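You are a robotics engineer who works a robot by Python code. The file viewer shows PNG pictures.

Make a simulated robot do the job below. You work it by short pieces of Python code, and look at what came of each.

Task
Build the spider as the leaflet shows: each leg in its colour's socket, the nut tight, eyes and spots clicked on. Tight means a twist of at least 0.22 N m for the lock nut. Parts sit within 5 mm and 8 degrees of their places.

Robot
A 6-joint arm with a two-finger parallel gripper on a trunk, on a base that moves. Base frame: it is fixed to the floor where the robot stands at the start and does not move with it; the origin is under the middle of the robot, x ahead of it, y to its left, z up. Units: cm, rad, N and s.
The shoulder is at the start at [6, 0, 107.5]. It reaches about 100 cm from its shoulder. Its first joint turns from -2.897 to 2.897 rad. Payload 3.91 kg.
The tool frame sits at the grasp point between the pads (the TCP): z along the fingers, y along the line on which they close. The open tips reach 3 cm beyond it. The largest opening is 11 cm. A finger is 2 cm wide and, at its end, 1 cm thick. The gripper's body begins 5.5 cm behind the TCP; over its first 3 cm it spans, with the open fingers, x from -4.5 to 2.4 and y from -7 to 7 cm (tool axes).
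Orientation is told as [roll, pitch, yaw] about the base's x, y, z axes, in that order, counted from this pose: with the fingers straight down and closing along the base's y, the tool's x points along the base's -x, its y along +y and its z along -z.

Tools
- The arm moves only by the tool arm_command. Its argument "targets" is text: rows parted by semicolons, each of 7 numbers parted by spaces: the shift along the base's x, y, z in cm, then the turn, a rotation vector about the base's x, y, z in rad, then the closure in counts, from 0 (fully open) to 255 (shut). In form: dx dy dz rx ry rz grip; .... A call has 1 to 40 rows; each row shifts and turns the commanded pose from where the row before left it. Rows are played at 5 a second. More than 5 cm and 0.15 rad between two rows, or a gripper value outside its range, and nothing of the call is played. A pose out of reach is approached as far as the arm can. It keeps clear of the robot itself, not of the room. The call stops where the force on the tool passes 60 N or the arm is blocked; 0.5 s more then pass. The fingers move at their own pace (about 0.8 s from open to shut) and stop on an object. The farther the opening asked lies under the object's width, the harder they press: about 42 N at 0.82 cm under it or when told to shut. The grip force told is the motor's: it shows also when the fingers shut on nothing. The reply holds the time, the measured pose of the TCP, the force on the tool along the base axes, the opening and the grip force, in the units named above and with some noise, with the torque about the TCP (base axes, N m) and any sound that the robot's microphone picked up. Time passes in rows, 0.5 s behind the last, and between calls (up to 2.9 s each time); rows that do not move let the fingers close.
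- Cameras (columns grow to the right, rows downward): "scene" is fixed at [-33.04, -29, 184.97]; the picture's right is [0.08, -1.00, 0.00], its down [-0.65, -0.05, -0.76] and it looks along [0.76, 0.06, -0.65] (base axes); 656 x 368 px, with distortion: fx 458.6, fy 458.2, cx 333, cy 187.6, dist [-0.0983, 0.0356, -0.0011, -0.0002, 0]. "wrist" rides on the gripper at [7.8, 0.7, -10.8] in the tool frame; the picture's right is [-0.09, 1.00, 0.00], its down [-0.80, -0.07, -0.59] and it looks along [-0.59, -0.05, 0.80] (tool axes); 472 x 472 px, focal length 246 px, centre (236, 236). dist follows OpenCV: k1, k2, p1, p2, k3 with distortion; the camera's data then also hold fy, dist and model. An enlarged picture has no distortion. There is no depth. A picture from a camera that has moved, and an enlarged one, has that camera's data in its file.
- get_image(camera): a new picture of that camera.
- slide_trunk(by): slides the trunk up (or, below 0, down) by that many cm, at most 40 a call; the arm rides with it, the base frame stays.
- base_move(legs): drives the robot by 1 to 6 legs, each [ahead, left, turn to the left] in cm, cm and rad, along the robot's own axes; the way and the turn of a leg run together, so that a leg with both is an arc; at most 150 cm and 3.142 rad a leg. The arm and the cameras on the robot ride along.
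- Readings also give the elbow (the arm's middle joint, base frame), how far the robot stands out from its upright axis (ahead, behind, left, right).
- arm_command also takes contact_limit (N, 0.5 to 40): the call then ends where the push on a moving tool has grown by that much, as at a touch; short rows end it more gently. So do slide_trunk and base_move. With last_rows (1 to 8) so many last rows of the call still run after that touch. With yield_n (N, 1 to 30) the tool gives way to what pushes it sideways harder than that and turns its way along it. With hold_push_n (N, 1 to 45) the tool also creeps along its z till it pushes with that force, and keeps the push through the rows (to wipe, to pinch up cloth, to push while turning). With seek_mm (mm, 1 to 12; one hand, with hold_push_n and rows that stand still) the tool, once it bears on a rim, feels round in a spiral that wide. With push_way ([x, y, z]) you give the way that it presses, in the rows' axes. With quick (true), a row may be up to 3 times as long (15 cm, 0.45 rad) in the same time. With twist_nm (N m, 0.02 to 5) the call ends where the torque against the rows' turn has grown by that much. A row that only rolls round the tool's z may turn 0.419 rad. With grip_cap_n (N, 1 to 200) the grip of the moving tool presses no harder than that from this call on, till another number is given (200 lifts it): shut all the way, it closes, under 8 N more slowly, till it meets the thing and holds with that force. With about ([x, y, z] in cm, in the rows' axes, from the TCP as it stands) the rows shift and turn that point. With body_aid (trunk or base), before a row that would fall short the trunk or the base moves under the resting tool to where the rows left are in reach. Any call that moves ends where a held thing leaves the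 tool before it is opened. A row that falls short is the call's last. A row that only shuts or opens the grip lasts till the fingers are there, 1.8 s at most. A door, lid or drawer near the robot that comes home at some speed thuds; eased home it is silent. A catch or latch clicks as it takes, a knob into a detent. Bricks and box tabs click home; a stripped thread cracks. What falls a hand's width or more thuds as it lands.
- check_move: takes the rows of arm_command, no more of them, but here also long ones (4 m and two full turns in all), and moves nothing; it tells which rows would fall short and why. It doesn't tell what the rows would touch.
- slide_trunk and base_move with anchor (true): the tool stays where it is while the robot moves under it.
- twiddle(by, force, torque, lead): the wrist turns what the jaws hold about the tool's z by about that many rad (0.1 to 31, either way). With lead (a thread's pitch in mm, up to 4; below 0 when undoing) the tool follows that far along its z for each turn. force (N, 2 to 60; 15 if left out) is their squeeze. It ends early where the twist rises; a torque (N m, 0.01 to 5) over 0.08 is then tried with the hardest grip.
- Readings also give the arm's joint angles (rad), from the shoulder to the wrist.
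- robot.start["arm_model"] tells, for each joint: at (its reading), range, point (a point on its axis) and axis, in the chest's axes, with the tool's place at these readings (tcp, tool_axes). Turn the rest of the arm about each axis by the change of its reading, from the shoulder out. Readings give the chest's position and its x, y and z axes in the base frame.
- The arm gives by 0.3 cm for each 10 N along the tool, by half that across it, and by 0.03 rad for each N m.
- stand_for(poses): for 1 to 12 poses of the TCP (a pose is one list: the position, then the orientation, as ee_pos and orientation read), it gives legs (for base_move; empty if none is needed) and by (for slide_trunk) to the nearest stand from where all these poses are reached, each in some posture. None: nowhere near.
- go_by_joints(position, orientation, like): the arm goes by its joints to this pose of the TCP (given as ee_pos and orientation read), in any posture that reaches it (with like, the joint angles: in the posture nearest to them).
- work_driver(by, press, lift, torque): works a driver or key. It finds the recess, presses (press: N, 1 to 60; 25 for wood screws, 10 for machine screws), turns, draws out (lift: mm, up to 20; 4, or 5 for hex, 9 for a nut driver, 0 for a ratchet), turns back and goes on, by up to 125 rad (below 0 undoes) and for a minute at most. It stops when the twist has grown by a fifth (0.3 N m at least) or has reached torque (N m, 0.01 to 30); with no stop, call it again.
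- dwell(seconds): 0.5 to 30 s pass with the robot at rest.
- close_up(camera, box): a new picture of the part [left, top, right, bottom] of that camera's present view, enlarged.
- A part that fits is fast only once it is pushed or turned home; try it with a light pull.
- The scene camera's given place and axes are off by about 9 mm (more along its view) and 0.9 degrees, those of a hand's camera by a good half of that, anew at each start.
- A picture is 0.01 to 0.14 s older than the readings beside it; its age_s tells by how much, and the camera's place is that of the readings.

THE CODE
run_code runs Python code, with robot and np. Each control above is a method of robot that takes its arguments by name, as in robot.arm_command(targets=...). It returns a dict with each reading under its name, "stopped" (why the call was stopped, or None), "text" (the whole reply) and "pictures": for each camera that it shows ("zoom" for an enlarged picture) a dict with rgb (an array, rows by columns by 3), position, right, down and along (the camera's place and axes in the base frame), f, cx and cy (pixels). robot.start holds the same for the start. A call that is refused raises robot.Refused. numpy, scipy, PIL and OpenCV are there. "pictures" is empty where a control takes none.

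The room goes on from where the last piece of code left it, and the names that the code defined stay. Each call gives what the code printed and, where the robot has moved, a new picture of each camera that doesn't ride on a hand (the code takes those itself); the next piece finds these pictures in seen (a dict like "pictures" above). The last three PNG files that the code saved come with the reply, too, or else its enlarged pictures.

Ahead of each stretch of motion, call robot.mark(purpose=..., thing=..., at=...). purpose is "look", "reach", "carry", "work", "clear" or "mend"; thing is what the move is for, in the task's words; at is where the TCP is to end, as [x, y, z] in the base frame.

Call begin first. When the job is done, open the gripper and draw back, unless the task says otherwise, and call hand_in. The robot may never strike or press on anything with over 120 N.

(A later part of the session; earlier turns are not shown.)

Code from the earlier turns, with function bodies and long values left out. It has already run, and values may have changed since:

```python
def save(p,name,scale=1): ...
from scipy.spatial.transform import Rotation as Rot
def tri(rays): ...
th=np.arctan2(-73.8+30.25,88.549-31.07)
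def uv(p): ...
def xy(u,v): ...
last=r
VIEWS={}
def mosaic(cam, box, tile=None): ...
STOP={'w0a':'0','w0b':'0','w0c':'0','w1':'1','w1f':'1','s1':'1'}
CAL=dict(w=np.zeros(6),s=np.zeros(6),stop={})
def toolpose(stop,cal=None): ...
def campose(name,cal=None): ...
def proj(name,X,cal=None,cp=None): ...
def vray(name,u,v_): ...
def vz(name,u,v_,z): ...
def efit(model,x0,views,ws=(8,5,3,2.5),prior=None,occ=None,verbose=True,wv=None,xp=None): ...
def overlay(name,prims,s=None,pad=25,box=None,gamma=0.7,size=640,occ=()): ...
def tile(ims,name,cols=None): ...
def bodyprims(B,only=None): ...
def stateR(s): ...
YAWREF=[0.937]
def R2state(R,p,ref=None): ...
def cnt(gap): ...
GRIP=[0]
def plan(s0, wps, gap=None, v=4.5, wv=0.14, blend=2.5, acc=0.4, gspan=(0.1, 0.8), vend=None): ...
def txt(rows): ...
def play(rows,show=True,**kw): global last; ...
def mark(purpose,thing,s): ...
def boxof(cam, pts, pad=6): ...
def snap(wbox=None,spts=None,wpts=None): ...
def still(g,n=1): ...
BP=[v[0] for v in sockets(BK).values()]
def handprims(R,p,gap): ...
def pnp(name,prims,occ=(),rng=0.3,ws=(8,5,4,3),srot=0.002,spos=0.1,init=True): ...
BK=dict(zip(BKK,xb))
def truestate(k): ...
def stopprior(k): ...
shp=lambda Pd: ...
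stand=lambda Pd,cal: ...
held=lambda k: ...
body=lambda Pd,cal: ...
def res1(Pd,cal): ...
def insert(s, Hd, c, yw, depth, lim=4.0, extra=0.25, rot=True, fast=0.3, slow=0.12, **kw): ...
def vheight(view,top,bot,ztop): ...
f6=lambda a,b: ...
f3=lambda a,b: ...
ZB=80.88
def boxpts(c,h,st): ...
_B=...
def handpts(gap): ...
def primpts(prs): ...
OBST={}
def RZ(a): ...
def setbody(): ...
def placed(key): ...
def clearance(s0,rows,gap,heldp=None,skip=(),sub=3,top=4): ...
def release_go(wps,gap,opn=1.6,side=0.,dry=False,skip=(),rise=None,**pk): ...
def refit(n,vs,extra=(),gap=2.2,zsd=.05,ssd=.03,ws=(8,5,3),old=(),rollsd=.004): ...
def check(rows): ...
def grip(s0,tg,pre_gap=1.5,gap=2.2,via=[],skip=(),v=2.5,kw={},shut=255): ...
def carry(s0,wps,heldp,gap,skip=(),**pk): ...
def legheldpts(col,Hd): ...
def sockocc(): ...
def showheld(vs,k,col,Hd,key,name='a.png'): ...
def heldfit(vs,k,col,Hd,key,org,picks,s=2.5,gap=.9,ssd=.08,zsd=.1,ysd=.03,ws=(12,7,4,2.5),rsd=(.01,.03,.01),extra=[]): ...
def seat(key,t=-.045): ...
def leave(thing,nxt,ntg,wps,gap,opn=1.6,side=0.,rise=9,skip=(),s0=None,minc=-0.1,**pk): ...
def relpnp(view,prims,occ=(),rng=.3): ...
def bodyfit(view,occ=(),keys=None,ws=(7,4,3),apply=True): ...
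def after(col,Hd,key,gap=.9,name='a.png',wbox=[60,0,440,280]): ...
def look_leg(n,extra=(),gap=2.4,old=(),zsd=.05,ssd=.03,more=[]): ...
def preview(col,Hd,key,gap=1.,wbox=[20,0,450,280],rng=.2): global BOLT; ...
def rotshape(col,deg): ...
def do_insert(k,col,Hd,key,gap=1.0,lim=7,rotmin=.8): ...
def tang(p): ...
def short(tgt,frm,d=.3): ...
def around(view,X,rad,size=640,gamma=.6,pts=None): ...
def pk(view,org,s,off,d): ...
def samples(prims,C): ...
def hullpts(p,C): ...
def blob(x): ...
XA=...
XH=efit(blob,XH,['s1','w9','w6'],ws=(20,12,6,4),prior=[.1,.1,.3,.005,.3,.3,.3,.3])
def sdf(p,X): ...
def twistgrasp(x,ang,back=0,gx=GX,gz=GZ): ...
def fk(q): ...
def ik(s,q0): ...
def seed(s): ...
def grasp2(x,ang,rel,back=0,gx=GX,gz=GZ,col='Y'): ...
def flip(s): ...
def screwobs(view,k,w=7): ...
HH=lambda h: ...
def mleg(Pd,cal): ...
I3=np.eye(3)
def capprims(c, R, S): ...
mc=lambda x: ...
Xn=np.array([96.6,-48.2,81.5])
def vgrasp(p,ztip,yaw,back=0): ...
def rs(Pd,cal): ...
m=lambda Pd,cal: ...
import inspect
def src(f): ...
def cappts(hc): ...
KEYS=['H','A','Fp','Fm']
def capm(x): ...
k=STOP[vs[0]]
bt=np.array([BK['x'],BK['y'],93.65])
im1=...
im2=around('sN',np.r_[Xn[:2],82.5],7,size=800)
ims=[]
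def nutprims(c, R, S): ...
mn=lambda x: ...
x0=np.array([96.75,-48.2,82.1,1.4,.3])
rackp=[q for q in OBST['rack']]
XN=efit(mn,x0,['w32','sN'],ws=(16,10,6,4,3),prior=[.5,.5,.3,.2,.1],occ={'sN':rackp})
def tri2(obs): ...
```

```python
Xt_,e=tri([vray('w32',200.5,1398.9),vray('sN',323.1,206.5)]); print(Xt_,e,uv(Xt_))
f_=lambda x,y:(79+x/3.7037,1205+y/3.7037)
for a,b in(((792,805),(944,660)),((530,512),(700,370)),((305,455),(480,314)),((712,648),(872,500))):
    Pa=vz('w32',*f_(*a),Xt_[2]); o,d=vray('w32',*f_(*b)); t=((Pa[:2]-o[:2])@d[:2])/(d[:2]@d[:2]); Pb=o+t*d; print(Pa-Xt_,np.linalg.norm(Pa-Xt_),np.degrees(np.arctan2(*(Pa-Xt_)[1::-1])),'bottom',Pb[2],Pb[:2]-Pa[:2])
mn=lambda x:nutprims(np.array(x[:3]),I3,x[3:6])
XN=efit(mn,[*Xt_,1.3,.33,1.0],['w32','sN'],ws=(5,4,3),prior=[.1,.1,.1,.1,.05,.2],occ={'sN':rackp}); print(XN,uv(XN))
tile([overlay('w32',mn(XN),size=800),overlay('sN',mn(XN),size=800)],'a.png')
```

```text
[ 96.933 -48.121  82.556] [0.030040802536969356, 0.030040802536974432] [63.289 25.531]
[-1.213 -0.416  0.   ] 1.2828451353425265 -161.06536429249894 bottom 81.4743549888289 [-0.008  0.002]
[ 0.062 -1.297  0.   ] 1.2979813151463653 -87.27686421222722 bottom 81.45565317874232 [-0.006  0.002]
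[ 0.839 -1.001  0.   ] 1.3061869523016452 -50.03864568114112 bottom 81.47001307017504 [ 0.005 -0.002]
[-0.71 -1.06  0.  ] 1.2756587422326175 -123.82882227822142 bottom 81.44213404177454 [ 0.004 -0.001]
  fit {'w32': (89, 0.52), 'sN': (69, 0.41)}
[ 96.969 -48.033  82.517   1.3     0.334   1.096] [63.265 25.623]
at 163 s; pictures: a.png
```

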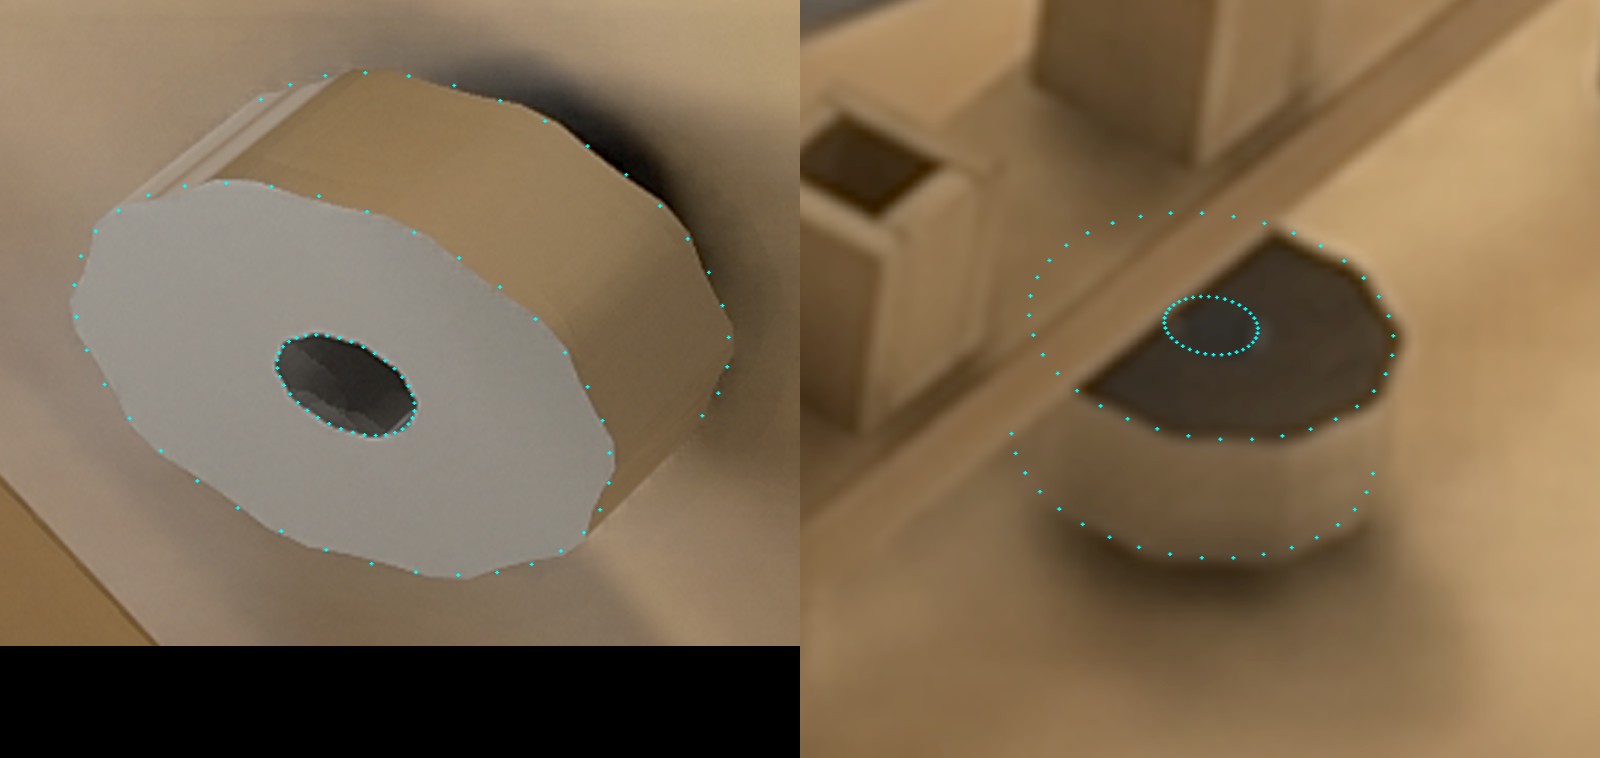

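```python
print(_B.min(0),_B.max(0), len(_B)); cam=_B[_B[:,0]>3]; print(cam.min(0) if len(cam) else None, cam.max(0) if len(cam) else None)
R,p=toolpose(k); ctop=np.array([BK['x'],BK['y'],91.91])
OBST['cap']=[('cyl',ctop-[0,0,2.45],4.1,.25),('cyl',ctop-[0,0,1.8],2.6,.25),('cyl',ctop-[0,0,.55],1.4,.55)]
OBST['nut']=[('cyl',XN[:3]-[0,0,.55],1.3,.55)]
yv=th+np.pi/2; tl=np.radians(48)
def tipstate(u_,v_,z_,yaw,tilt,back=0):
    s=np.array([0,0,0,yaw,tilt,0.]); s[:3]=np.r_[xy(u_,v_)[:2],z_]-stateR(s)[:,2]*(3+back); return s
un,vn=uv(XN); tgN=tipstate(un,vn+.4,81.85,yv,tl); preN=tipstate(un,vn+.4,81.85,yv,tl,4.5)
print(tgN,preN,stateR(tgN)[:,2],uv(tgN[:3]+stateR(tgN)@[7.8,.7,-10.8]),(tgN[:3]+stateR(tgN)@[7.8,.7,-10.8])[2])
s0=truestate(k)
w2=tipstate(un-3,vn-4,95,yv+.1,tl*.85,0); w3=tipstate(un,vn+.4,81.85,yv,tl,8)+[0,0,1.5,0,0,0]
rows=plan(s0,[s0+[0,0,6.5,0,0,0],w2,w3,preN],4.2,blend=[3,8,2]); clearance(s0,rows,4.2,top=7); check(rows)
rows2=plan(preN,[tgN]); clearance(preN,rows2,4.2,top=5); print(robot.check_move(targets=txt(rows+rows2))['text'])
tile([around('s36',s0[:3]+[0,0,3],8,size=300)],'a.png')
v=mosaic('scene',[300,60,420,235]); save(v,'a.png',1.2)
```

```text
[ -5.  -7. -24.] [10.643  7.    -5.5  ] 1742
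[  3.056  -5.    -24.   ] [ 10.643   5.    -10.589]
[ 95.865 -49.491  83.857   0.922   0.838   0.   ] [ 93.845 -52.157  86.868   0.922   0.838   0.   ] [ 0.449  0.592 -0.669] [62.565 10.548] 85.28747272902856
  clearance [('cap', (0.65, 0)), ('rack', (0.97, 16)), ('bolt', (1.72, 0)), ('Yp', (2.49, 0)), ('Op', (2.5, 0)), ('Ym', (2.57, 0)), ('Om', (2.59, 0))] of 17
  clearance [('board', (0.23, 2)), ('rack', (0.53, 2)), ('nut', (0.8, 2)), ('head', (2.18, 2)), ('abd', (10.93, 2))] of 3
every row is in reach
s36 org [127, -163] s 0.8621
at 163 s; pictures: scene, a.png
```

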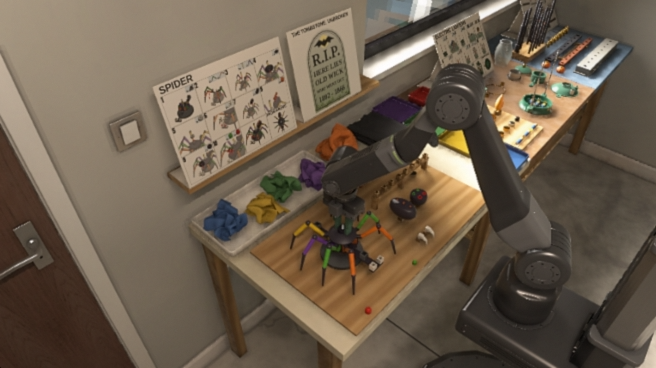

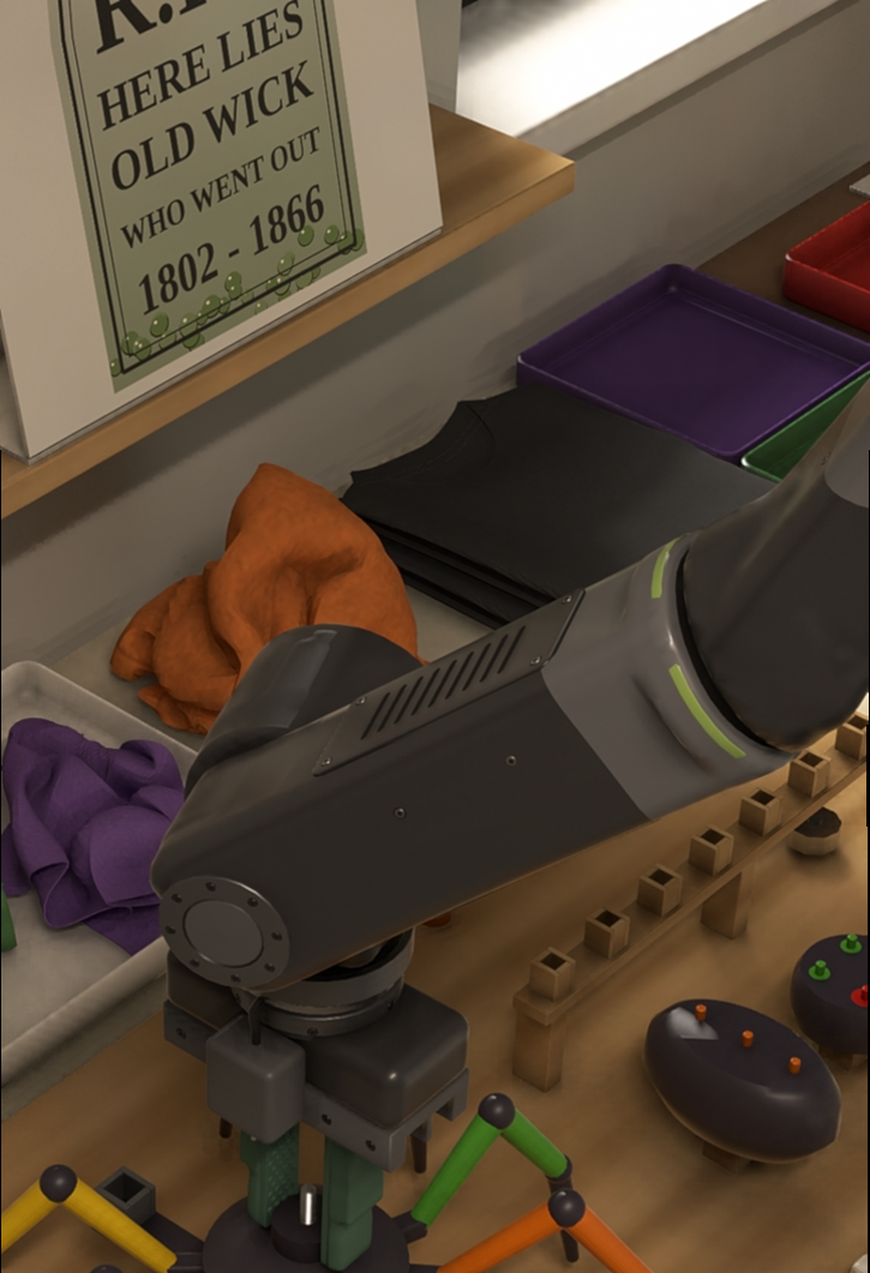

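```python
def jpath(s0,rows,q=None,pr=True):
    q=np.array(last['joint angles']) if q is None else q; R=stateR(s0); p=s0[:3].copy(); out=[]
    for rw in rows:
        p=p+rw[:3]; R=Rot.from_rotvec(rw[3:6]).as_matrix()@R; q,e=ik(R2state(R,p,s0[3]),q); out.append(q)
        if pr: print(np.round(q,2),round(e,3),np.round(fk(q)[2][4],1))
    return out
_=jpath(s0,rows+rows2)
```

```text
[-0.36  0.74  0.    1.51  0.    0.9  -1.22] 0.0 [ 58.4 -25.3 116.3]
[-0.35  0.68  0.    1.49  0.01  0.97 -1.22] 0.0 [ 58.8 -25.7 119.8]
[-0.26  0.64  0.    1.51  0.07  0.97 -1.22] 0.0 [ 62.4 -28.6 120.7]
[-0.17  0.63  0.    1.53  0.14  0.93 -1.23] 0.0 [ 65.8 -31.8 120.3]
[-0.08  0.62  0.    1.55  0.21  0.9  -1.24] 0.0 [ 68.9 -35.2 119.8]
[ 0.02  0.62  0.    1.56  0.29  0.87 -1.26] 0.0 [ 71.7 -38.7 119.3]
[ 0.11  0.62  0.    1.57  0.36  0.83 -1.28] 0.0 [ 74.2 -42.2 118.7]
[ 0.2   0.62  0.    1.58  0.44  0.8  -1.3 ] 0.0 [ 76.5 -45.7 118. ]
[ 0.29  0.63  0.    1.57  0.52  0.76 -1.33] 0.0 [ 78.4 -49.1 117.3]
[ 0.38  0.64  0.    1.57  0.6   0.73 -1.36] 0.0 [ 80.  -52.4 116.4]
[ 0.46  0.66  0.    1.56  0.69  0.69 -1.39] 0.0 [ 81.3 -55.4 115.6]
[ 0.54  0.68  0.    1.55  0.79  0.64 -1.43] 0.0 [ 82.5 -58.2 114.6]
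[ 0.61  0.7   0.    1.54  0.91  0.6  -1.5 ] 0.0 [ 83.3 -60.9 113.1]
[ 0.69  0.75  0.    1.53  1.1   0.55 -1.65] 0.0 [ 83.7 -63.5 110.5]
[ 0.78  0.85  0.    1.55  1.41  0.55 -1.97] 0.0 [ 83.3 -65.8 105.6]
[ 0.79  0.93  0.    1.51  1.53  0.54 -2.1 ] 0.0 [ 84.  -65.1 102.1]
[ 0.77  0.98  0.    1.48  1.56  0.54 -2.12] 0.0 [ 84.6 -64.3 100.6]
[ 0.76  1.    0.    1.46  1.57  0.53 -2.12] 0.0 [ 85.1 -63.6  99.8]
[ 0.74  1.04  0.    1.41  1.58  0.52 -2.12] 0.0 [ 86.1 -62.3  98.3]
[ 0.73  1.06  0.    1.39  1.59  0.51 -2.12] 0.0 [ 86.7 -61.6  97.6]
at 163 s; pictures: none, as the robot has not moved
```

```python
r=leave('cap','nut',tgN,[w2,w3,preN],4.2,opn=4.2,rise=6.5,s0=s0,blend=[3,8,2])
vs=snap(wbox=[60,0,420,300],spts=[XN[:3]+[a,b,c_] for a in(-7,7) for b in(-7,7) for c_ in(-2,6)]); k=STOP[vs[0]]; CAL['stop'][k]=stopprior(k)[1]
save(VIEWS[vs[0]],'a.png',.7); save(VIEWS[vs[1]],'b.png',1.5)
```

```text
clearance [('cap', (0.65, 0)), ('rack', (0.97, 16)), ('bolt', (1.72, 0)), ('Yp', (2.49, 0))] of 17
t 168.5 stop None ee [93.7, -52.08, 87.08] [-0.003, -0.831, 0.929] F [0.2, -0.1, -0.9] T [-0.01, 0.03, -0.02] gap 4.13 0.0 q [0.768, 0.965, 0.0, 1.489, 1.552, 0.529, -2.115] ["joints allow a turn about the tool's z of: [5.061, -0.873]"]
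rows 17 err [-0.163  0.117  0.205] [ 0.403 -0.292 -0.295]
snap ['w37', 's37']
at 169 s; pictures: scene, a.png, b.png
```

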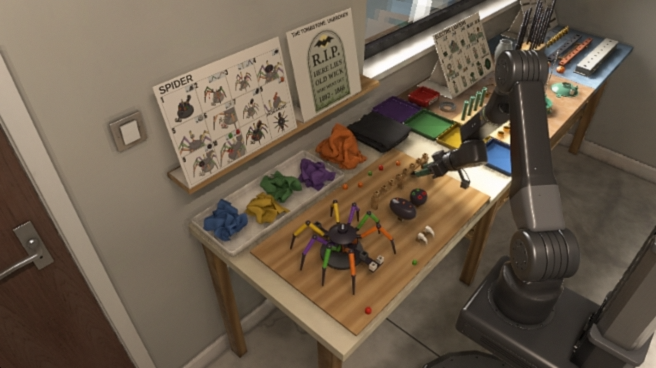

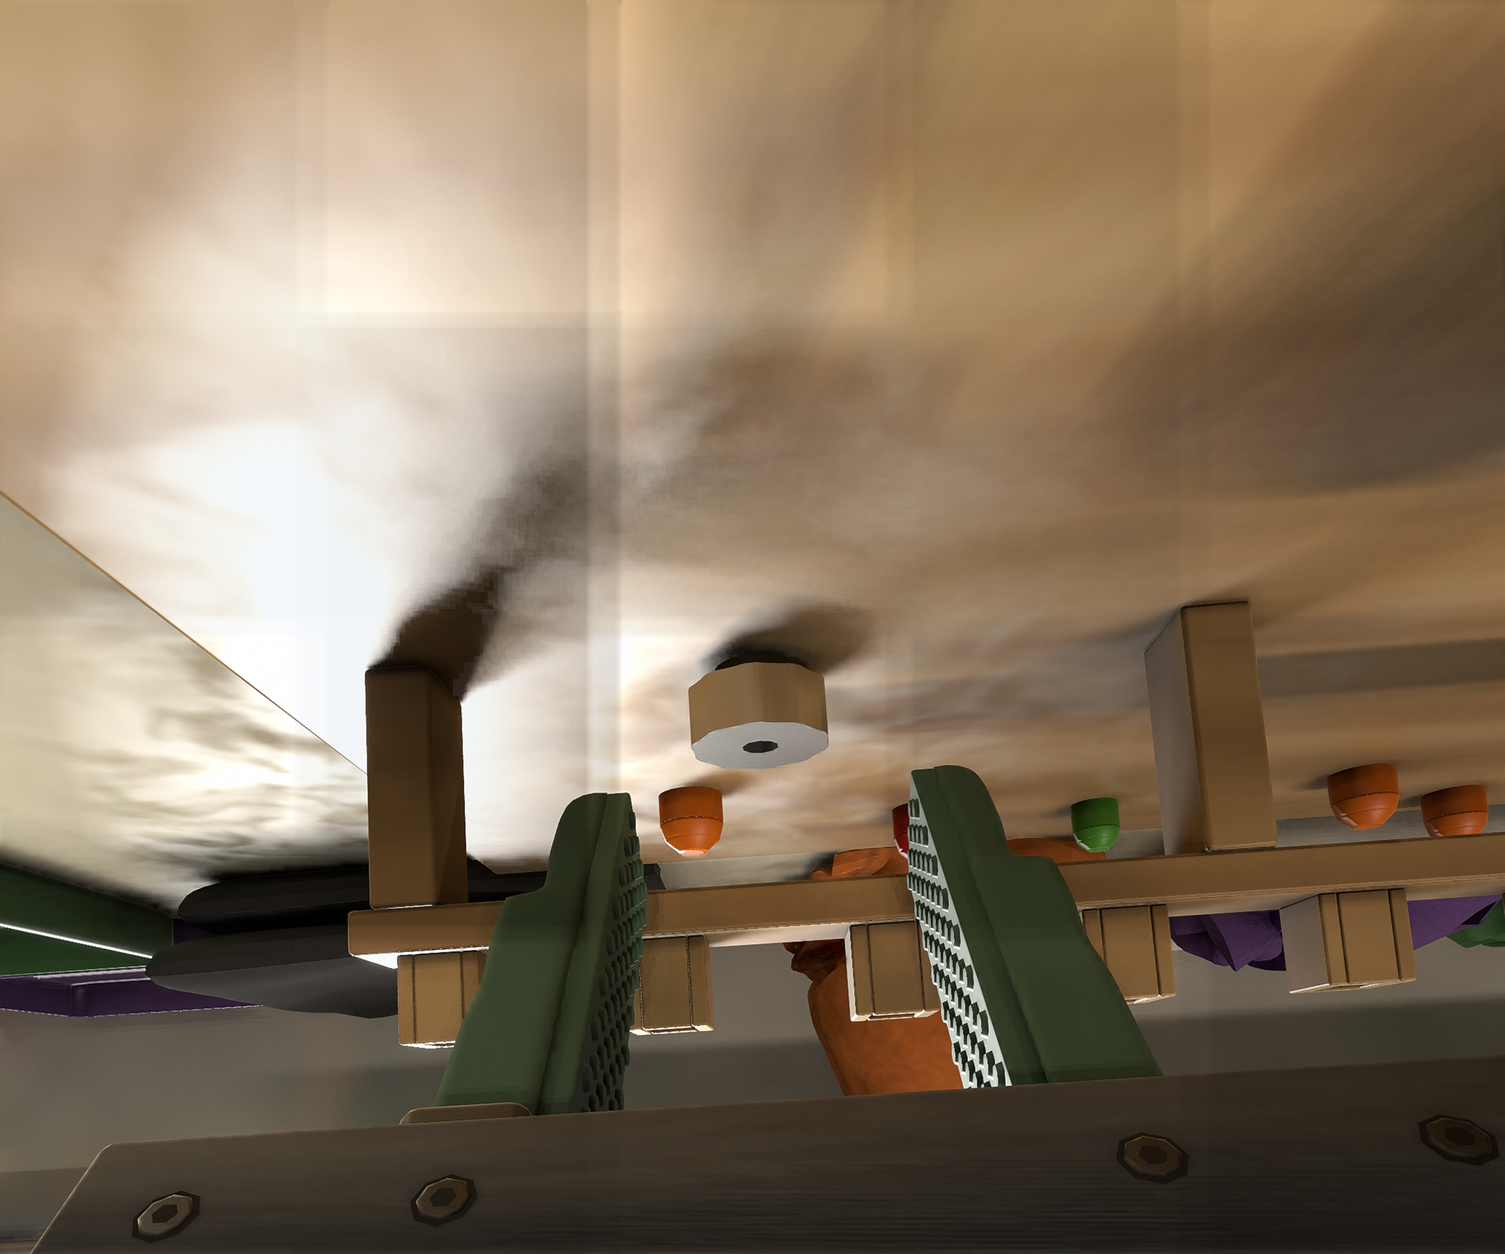

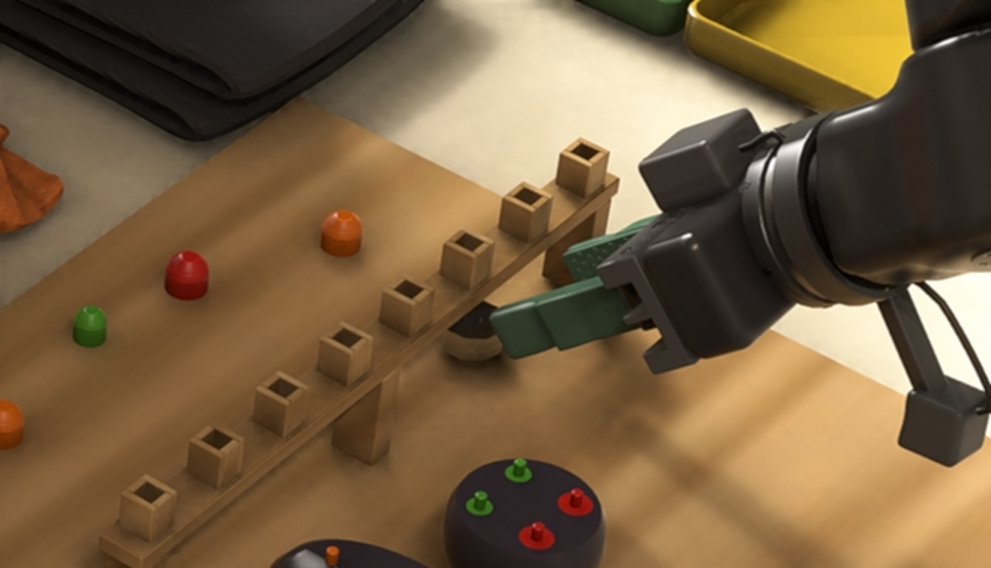

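```python
k_=k
XN2=efit(mn,XN,['w37'],ws=(12,8,5,3),prior=[.3,.3,.2,.005,.005,.005]); print(XN2,XN2-XN,uv(XN2))
tile([overlay('w37',mn(XN2),size=800,pad=50,gamma=.45),overlay('w37',[rackp[0],rackp[-1],rackp[-2]],size=1100)],'a.png')
# beam's near lower edge from this view
for q in [(700/.7,890/.7),(850/.7,879/.7),(1300/.7,846/.7)]:
    o,d=vray('w37',*q); t=(24.15-uv(o)[1])/(uv(o+d)[1]-uv(o)[1]); print((o+t*d)[2])
for q in [(400/.7,667/.7),(1215/.7,603/.7)]: print(uv(vz('w37',*q,ZB)))
print(truestate(k)-preN)
```

```text
fit {'w37': (89, 0.29)}
[ 96.93  -47.996  82.524   1.3     0.333   1.097] [-0.039  0.037  0.007 -0.    -0.002  0.001] [63.211 25.629]
85.48845985313423
85.48131038648795
85.46042240856225
[69.695 24.502]
[54.981 24.607]
[-0.154  0.097  0.208  0.007 -0.006 -0.004]
at 169 s; pictures: none, as the robot has not moved
```

```python
XN=XN2.copy(); un,vn=uv(XN); tgN=tipstate(un,vn+.4,81.9,yv,tl); s0=truestate(k)
OBST['nut']=[('cyl',XN[:3]-[0,0,.55],1.3,.55)]
r=grip(s0,tgN,pre_gap=3.2,gap=4.1,v=2.)
vs=snap(wbox=[140,100,340,260],spts=[XN[:3]+[a,b,c_] for a in(-5,5) for b in(-5,5) for c_ in(-2,5)]); k=STOP[vs[0]]; CAL['stop'][k]=stopprior(k)[1]
def nutm(x):
    R,p=toolpose(k); return nutprims(p+R@x[:3],R@NR@Rot.from_rotvec([x[3],x[4],0]).as_matrix(),XN[3:])
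R,p=toolpose(k); NR=R.T; x0=np.r_[R.T@(XN[:3]-p),0,0]
xn=efit(nutm,x0,[vs[0]],ws=(12,8,5,3),prior=[.3,.3,.3,.05,.05],occ={vs[0]:handprims(R,p,r['finger_gap'])}); print(x0,xn,p+R@xn[:3]-XN[:3], truestate(k)-tgN)
tile([overlay(vs[0],nutm(xn),size=900,pad=120,gamma=.5),overlay(vs[1],nutm(xn),pad=100,size=700)],'a.png')
```

```text
clearance [('board', (0.28, 4)), ('rack', (0.42, 1)), ('nut', (0.73, 3)), ('head', (2.14, 3))] of 5
t 171.2 stop None ee [95.78, -49.56, 83.83] [-0.001, -0.839, 0.914] F [0.0, 0.2, 0.7] T [-0.04, 0.0, -0.01] gap 2.47 42.1 q [0.735, 1.063, 0.0, 1.398, 1.611, 0.508, -2.138] ['mean force: [-0.04, -0.13, 0.42]', "joints allow a turn about the tool's z of: [5.061, -0.873]"]
snap ['w38', 's38']
  fit {'w38': (72, 0.16)}
[-0.243  0.122  2.316  0.     0.   ] [-0.337  0.012  2.26  -0.014 -0.014] [ 0.1   -0.051  0.107] [ 0.049 -0.111 -0.019 -0.008  0.003 -0.   ]
at 171 s; pictures: scene, a.png
```

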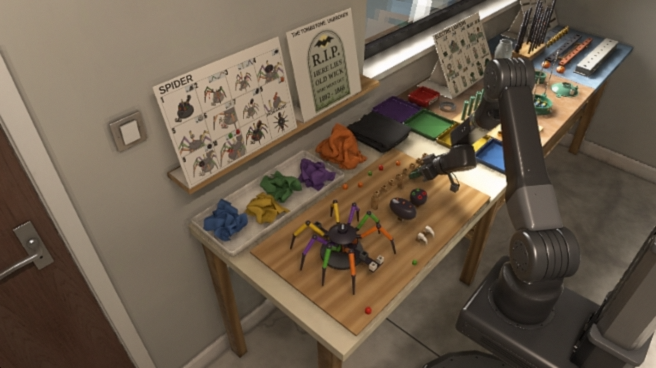

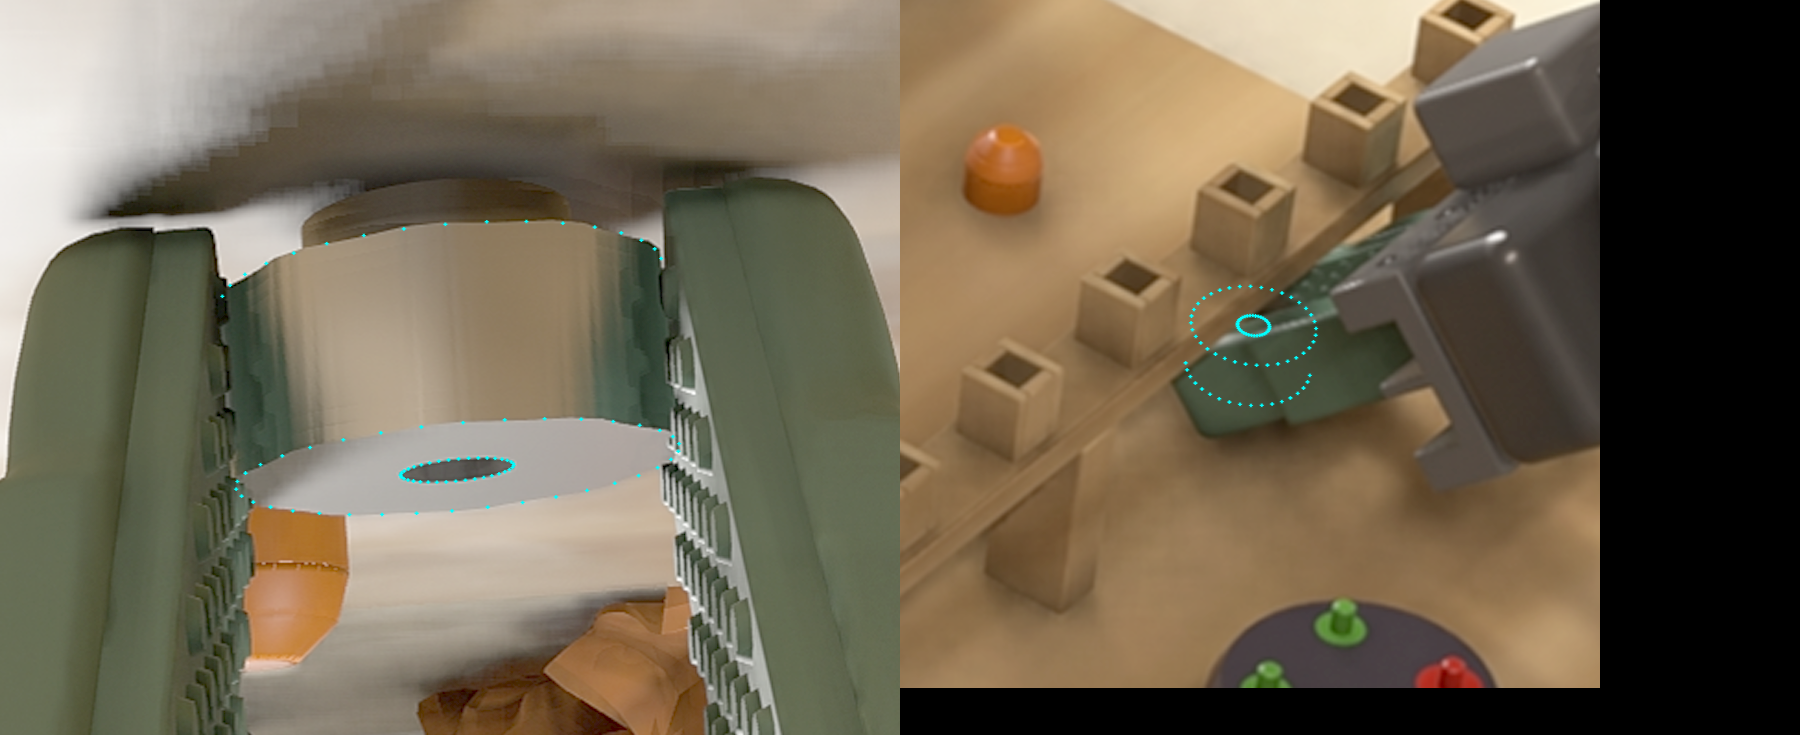

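```python
s0=truestate(k); Vv=np.array([np.cos(yv),np.sin(yv),0]); D=-4.3*Vv
nutc=XN[:3]+[0.05,-0.05,0]+D
e1=s0+[*D,0,0,0]; wps=[s0+[*(D*.15),0,0,0]+[0,0,.3,0,0,0],s0+[*(D*.85),0,0,0]+[0,0,.3,0,0,0],e1]
OBST.pop('nut')
rows=plan(s0,wps,v=1.6,blend=.5,vend=.3); clearance(s0,rows,2.5)
un,vn=uv(nutc); ts=[tipstate(un,vn+.4*t,81.45+.45*t+.25*np.sin(np.pi*t),yv,tl*t) for t in (.8,.6,.4,.2,0)]
g=GRIP[0]; GRIP[0]=cnt(3.7); rows2=plan(e1,ts,v=2.5,wv=.13,blend=1,vend=.3); GRIP[0]=g
OBST['nut']=[('cyl',nutc-[0,0,.55],1.3,.55)]; clearance(e1,rows2,3.7); check(rows+rows2)
mark('carry','nut',e1); play(rows)
mark('reach','nut',ts[-1]); r=play(still(cnt(3.7))+rows2); YAWREF[0]=yv
vs=snap(wbox=[120,60,360,280],spts=[nutc+[a,b,c_] for a in(-5,5) for b in(-5,5) for c_ in(-2,5)]); k=STOP[vs[0]]; CAL['stop'][k]=stopprior(k)[1]
R,p=toolpose(k)
XN2=efit(mn,np.r_[nutc,XN[3:]],[vs[0]],ws=(20,12,8,5,3),prior=[.3,.3,.1,.005,.005,.005],occ={vs[0]:handprims(R,p,r['finger_gap'])}); print(XN2,XN2[:3]-nutc,R.T@(XN2[:3]-p),np.degrees(truestate(k)[3:]))
tile([overlay(vs[0],mn(XN2),size=900,pad=120,gamma=.5),overlay(vs[1],mn(XN2),pad=100,size=700)],'a.png')
```

```text
clearance [('board', (0.26, 4)), ('rack', (0.61, 0)), ('head', (1.83, 2)), ('abd', (10.87, 2))] of 5
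  clearance [('board', (0.28, 0)), ('nut', (0.5, 0)), ('rack', (2.0, 8)), ('head', (2.17, 0))] of 9
t 172.8 stop None ee [93.23, -52.81, 83.85] [0.0, -0.841, 0.914] F [-0.7, 0.6, -0.4] T [0.04, 0.02, 0.01] gap 2.47 42.3 q [0.803, 1.038, 0.0, 1.494, 1.672, 0.555, -2.274] ["joints allow a turn about the tool's z of: [5.236, -0.698]"]
t 175.6 stop None ee [94.38, -51.36, 84.42] [0.004, -0.003, 0.923] F [0.0, 0.4, 0.1] T [-0.02, -0.06, 0.0] gap 3.75 0.0 q [0.478, 1.066, 0.0, 1.23, 0.005, 0.841, -0.469] ["joints allow a turn about the tool's z of: [3.491, -2.443]"]
snap ['w39', 's39']
  fit {'w39': (88, 0.66)}
[ 94.475 -51.314  82.519   1.299   0.337   1.096] [ 0.091  0.159 -0.005] [-0.038 -0.024  1.861] [52.905  0.238  0.188]
at 176 s; pictures: scene, a.png
```

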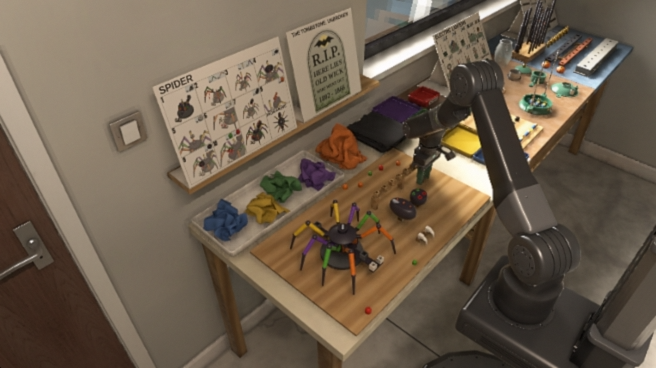

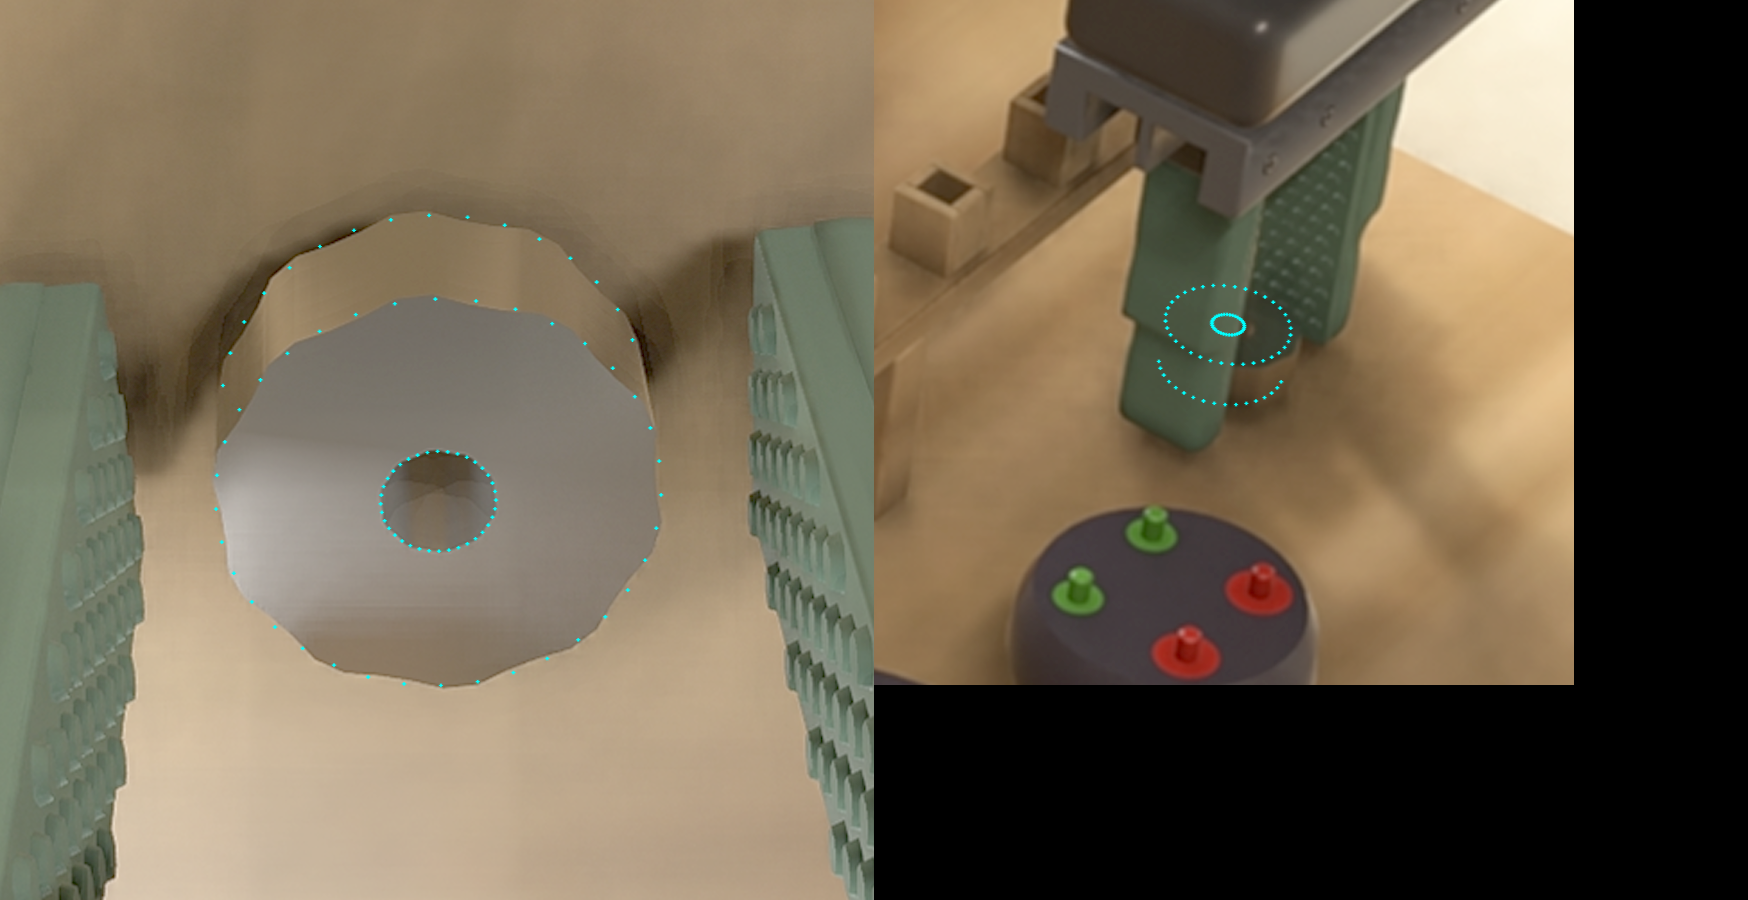

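```python
s0=truestate(k); hn=R.T@(XN2[:3]-p); hn[1]=0
r=play(still(255,2)); OBST.pop('nut')
def nutpts(h):
    an=np.linspace(0,2*np.pi,12,endpoint=False); return np.array([h+[rr*np.cos(a),rr*np.sin(a),dz] for rr,dz in((1.3,0),(1.3,1.1),(.8,1.62),(.1,1.62)) for a in an])
yw=np.radians(144); Rt=stateR([0,0,0,yw,0,0]); bt=np.array([BK['x'],BK['y'],93.65])
tgt=np.array([*(bt+[0,0,1.62+.6]-Rt@hn),yw,0,0]); hov=short(tgt,s0,.25)
d=(s0-hov); d[2:]=0; d/=np.linalg.norm(d)
w1=s0+[0,0,9.5,0,0,0]
w2=hov+[*(d[:2]*22),0,-.6,0,0]; w2[2]=100
w3=hov+[*(d[:2]*2),0,0,0,0]; w3[2]=99.7
mark('carry','nut',tgt-[0,0,.9,0,0,0])
rows=plan(s0,[w1,w2,w3,hov],blend=[3,8,2],vend=.25); o=clearance(s0,rows,2.5,nutpts(hn),skip=['board'],top=6)
assert o[0][1][0]>.4
r=carry(s0,[w1,w2,w3,hov],nutpts(hn),2.5,blend=[3,8,2],vend=.25)
BP2=list(BP)+[bt+[0,0,4]]
vs=snap(wbox=[70,60,430,290],spts=BP2); k=STOP[vs[0]]; CAL['stop'][k]=stopprior(k)[1]
bodyfit(vs[1],keys=KEYS); pnp(vs[0],bodyprims(BK,KEYS),occ=sockocc(),init=False)
NR=np.diag([1.,-1,-1]); R,p=toolpose(k)
xn=efit(nutm,[*hn,0,0],[vs[0]],ws=(12,8,5,3),prior=[.3,.3,.05,.03,.03],occ={vs[0]:handprims(R,p,2.45)}); print(xn)
nt=p+R@xn[:3]; print('nut top',nt,'off',nt[:2]-[BK['x'],BK['y']],'axis',nutm(xn)[0][2][:,2],'tcp off',p[:2]-[BK['x'],BK['y']])
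tile([overlay(vs[0],nutm(xn),size=900,pad=200,gamma=.5),overlay(vs[1],nutm(xn),pad=130,size=900)],'a.png')
```

```text
t 176.5 stop None ee [94.4, -51.35, 84.41] [0.006, -0.001, 0.923] F [0.0, 0.4, 0.4] T [-0.01, 0.0, -0.02] gap 2.42 42.2 q [0.478, 1.066, 0.0, 1.229, 0.007, 0.845, -0.469] ['mean force: [0.18, -0.05, 0.25]', "joints allow a turn about the tool's z of: [3.491, -2.443]"]
  clearance [('bolt', (0.53, 16)), ('rack', (1.51, 1)), ('cap', (2.34, 16)), ('Pp', (2.99, 13)), ('Gp', (3.11, 13)), ('head', (5.14, 0))] of 17
  clearance [('bolt', (0.53, 16)), ('board', (0.58, 0)), ('rack', (1.51, 1)), ('cap', (2.34, 16))] of 17
t 180.9 stop None ee [58.41, -25.38, 97.59] [0.002, 0.002, 2.51] F [-1.4, 0.0, -1.0] T [-0.05, 0.0, -0.01] gap 2.42 41.7 q [-0.356, 0.7, 0.0, 1.503, 0.002, 0.939, -1.218] ["joints allow a turn about the tool's z of: [4.189, -1.745]"]
snap ['w40', 's40']
  fit {'s40': (159, 0.18)}
  body shift s40 [ 0.001 -0.   ] -0.0014183077395134264
  pnp w40 n 160 med 0.24 rot [-1.3    0.498 -0.334] pos [-0.037 -0.051 -0.037]
  fit {'w40': (72, 0.73)}
[-0.02   0.004  1.857  0.012  0.007]
nut top [ 58.453 -25.411  95.794] off [ 0.26  -0.193] axis [ 0.002 -0.011  1.   ] tcp off [ 0.284 -0.197]
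at 181 s; pictures: scene, a.png
```

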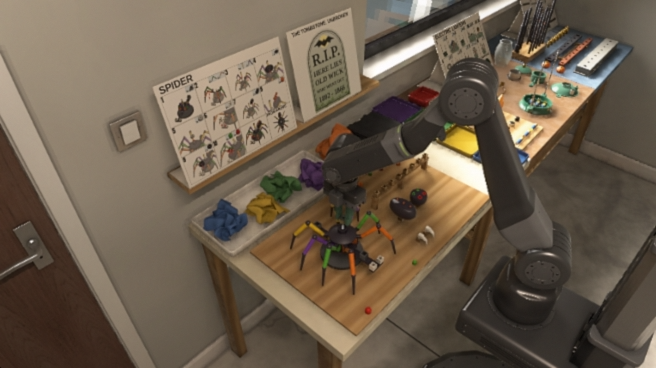

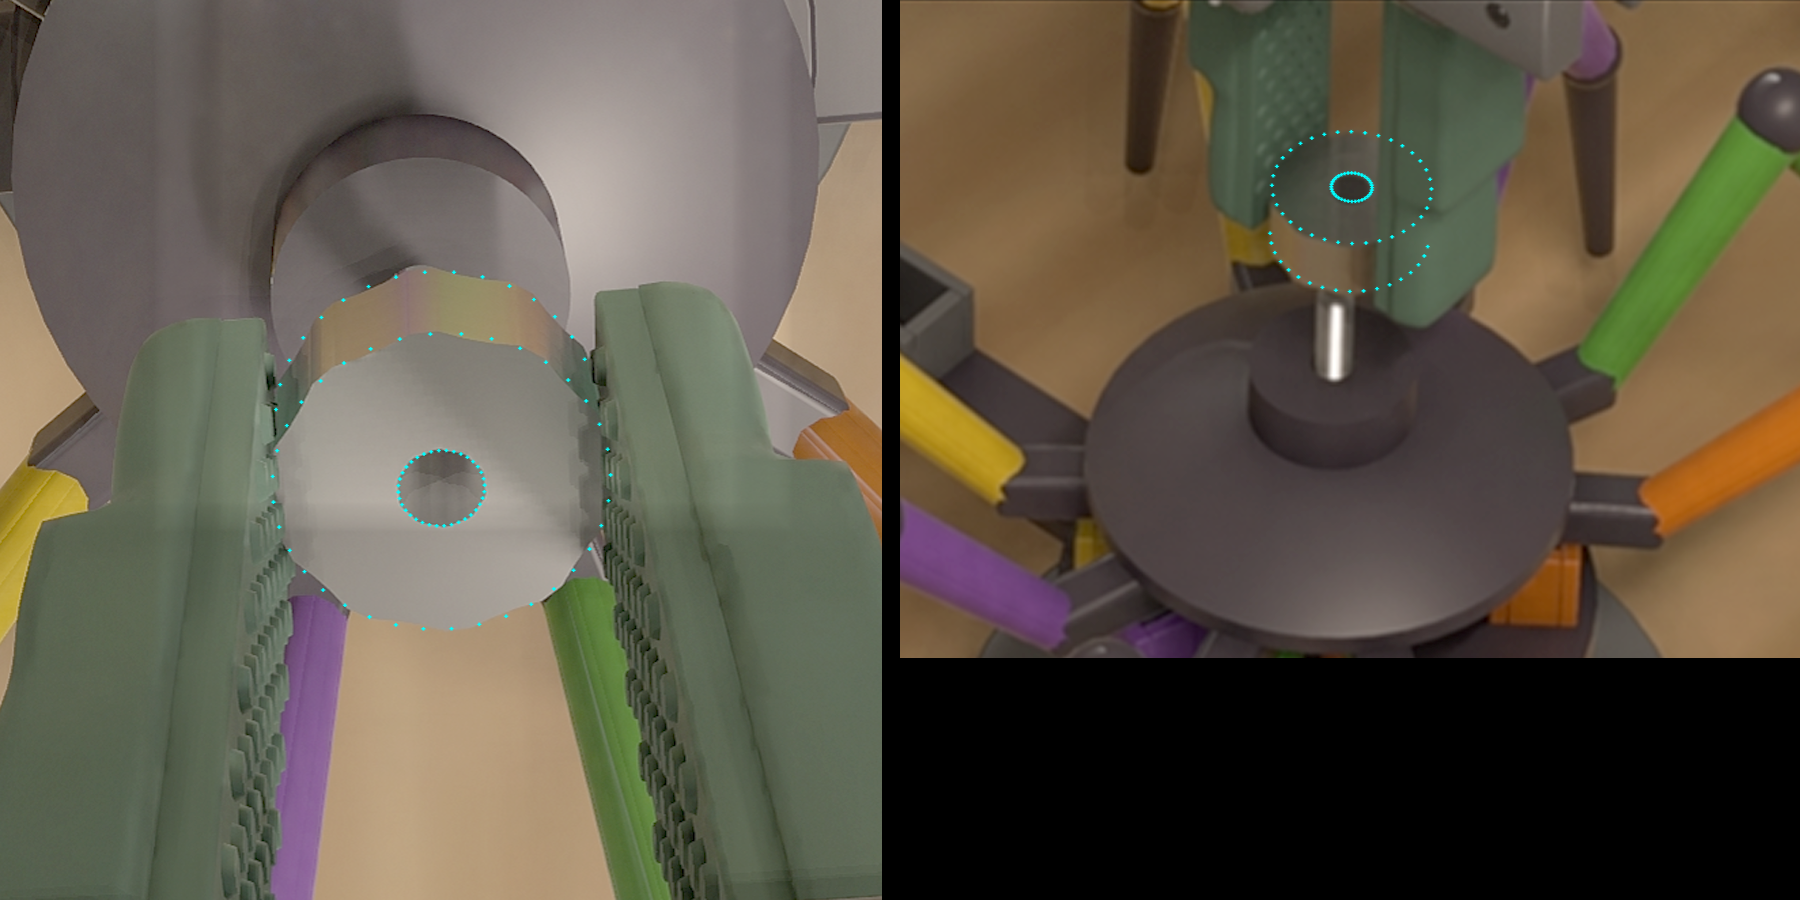

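```python
s=truestate(k); g=GRIP[0]
rows=[[-.11,.08,-.1,0,0,0,g]]*2+[[0,0,-dz,0,0,0,g] for dz in [.12,.12,.12,.1,.1,.1,.1,.1,.1,.1,.1,.1,.1,.1]]
r=play(rows+still(g,2),contact_limit=4)
def nutlook(gap=2.45,held=True,x0=None,pic=True):
    global vs,k,xn,nt
    vs=snap(wbox=[70,60,430,290],spts=BP2); k=STOP[vs[0]]; CAL['stop'][k]=stopprior(k)[1]
    bodyfit(vs[1],keys=KEYS); pnp(vs[0],bodyprims(BK,KEYS),occ=sockocc(),init=False)
    R,p=toolpose(k)
    xn=efit(nutm,xn if x0 is None else x0,[vs[0]],ws=(12,8,5,3),prior=[.3,.3,.05 if held else .5,.03,.03],occ={vs[0]:handprims(R,p,gap)}); print(xn)
    nt=p+R@xn[:3]; print('nut top',nt,'off',nt[:2]-[BK['x'],BK['y']],'axis',nutm(xn)[0][2][:,2],'tcp off',p[:2]-[BK['x'],BK['y']],'z',p[2])
    if pic: tile([overlay(vs[0],nutm(xn),size=900,pad=200,gamma=.5),overlay(vs[1],nutm(xn),pad=130,size=900)],'a.png')
nutlook()
```

```text
t 184.7 stop None ee [58.25, -25.16, 95.94] [0.002, 0.002, 2.51] F [1.1, -0.4, 0.2] T [-0.04, 0.02, 0.02] gap 2.42 42.3 q [-0.363, 0.73, 0.0, 1.51, 0.002, 0.904, -1.211] ['mean force: [-0.17, 0.23, 0.0]', "joints allow a turn about the tool's z of: [4.189, -1.745]"]
snap ['w41', 's41']
  fit {'s41': (159, 0.18)}
  body shift s41 [ 0. -0.] -0.0004886973178571368
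  pnp w41 n 160 med 0.25 rot [-0.242 -0.219 -0.287] pos [ 0.124 -0.095 -0.009]
  fit {'w41': (73, 0.62)}
[-0.008  0.005  1.838  0.014  0.007]
nut top [ 58.195 -25.194  94.195] off [0.001 0.024] axis [ 0.001 -0.013  1.   ] tcp off [0.018 0.028] z 96.03319561721395
at 185 s; pictures: scene, a.png
```

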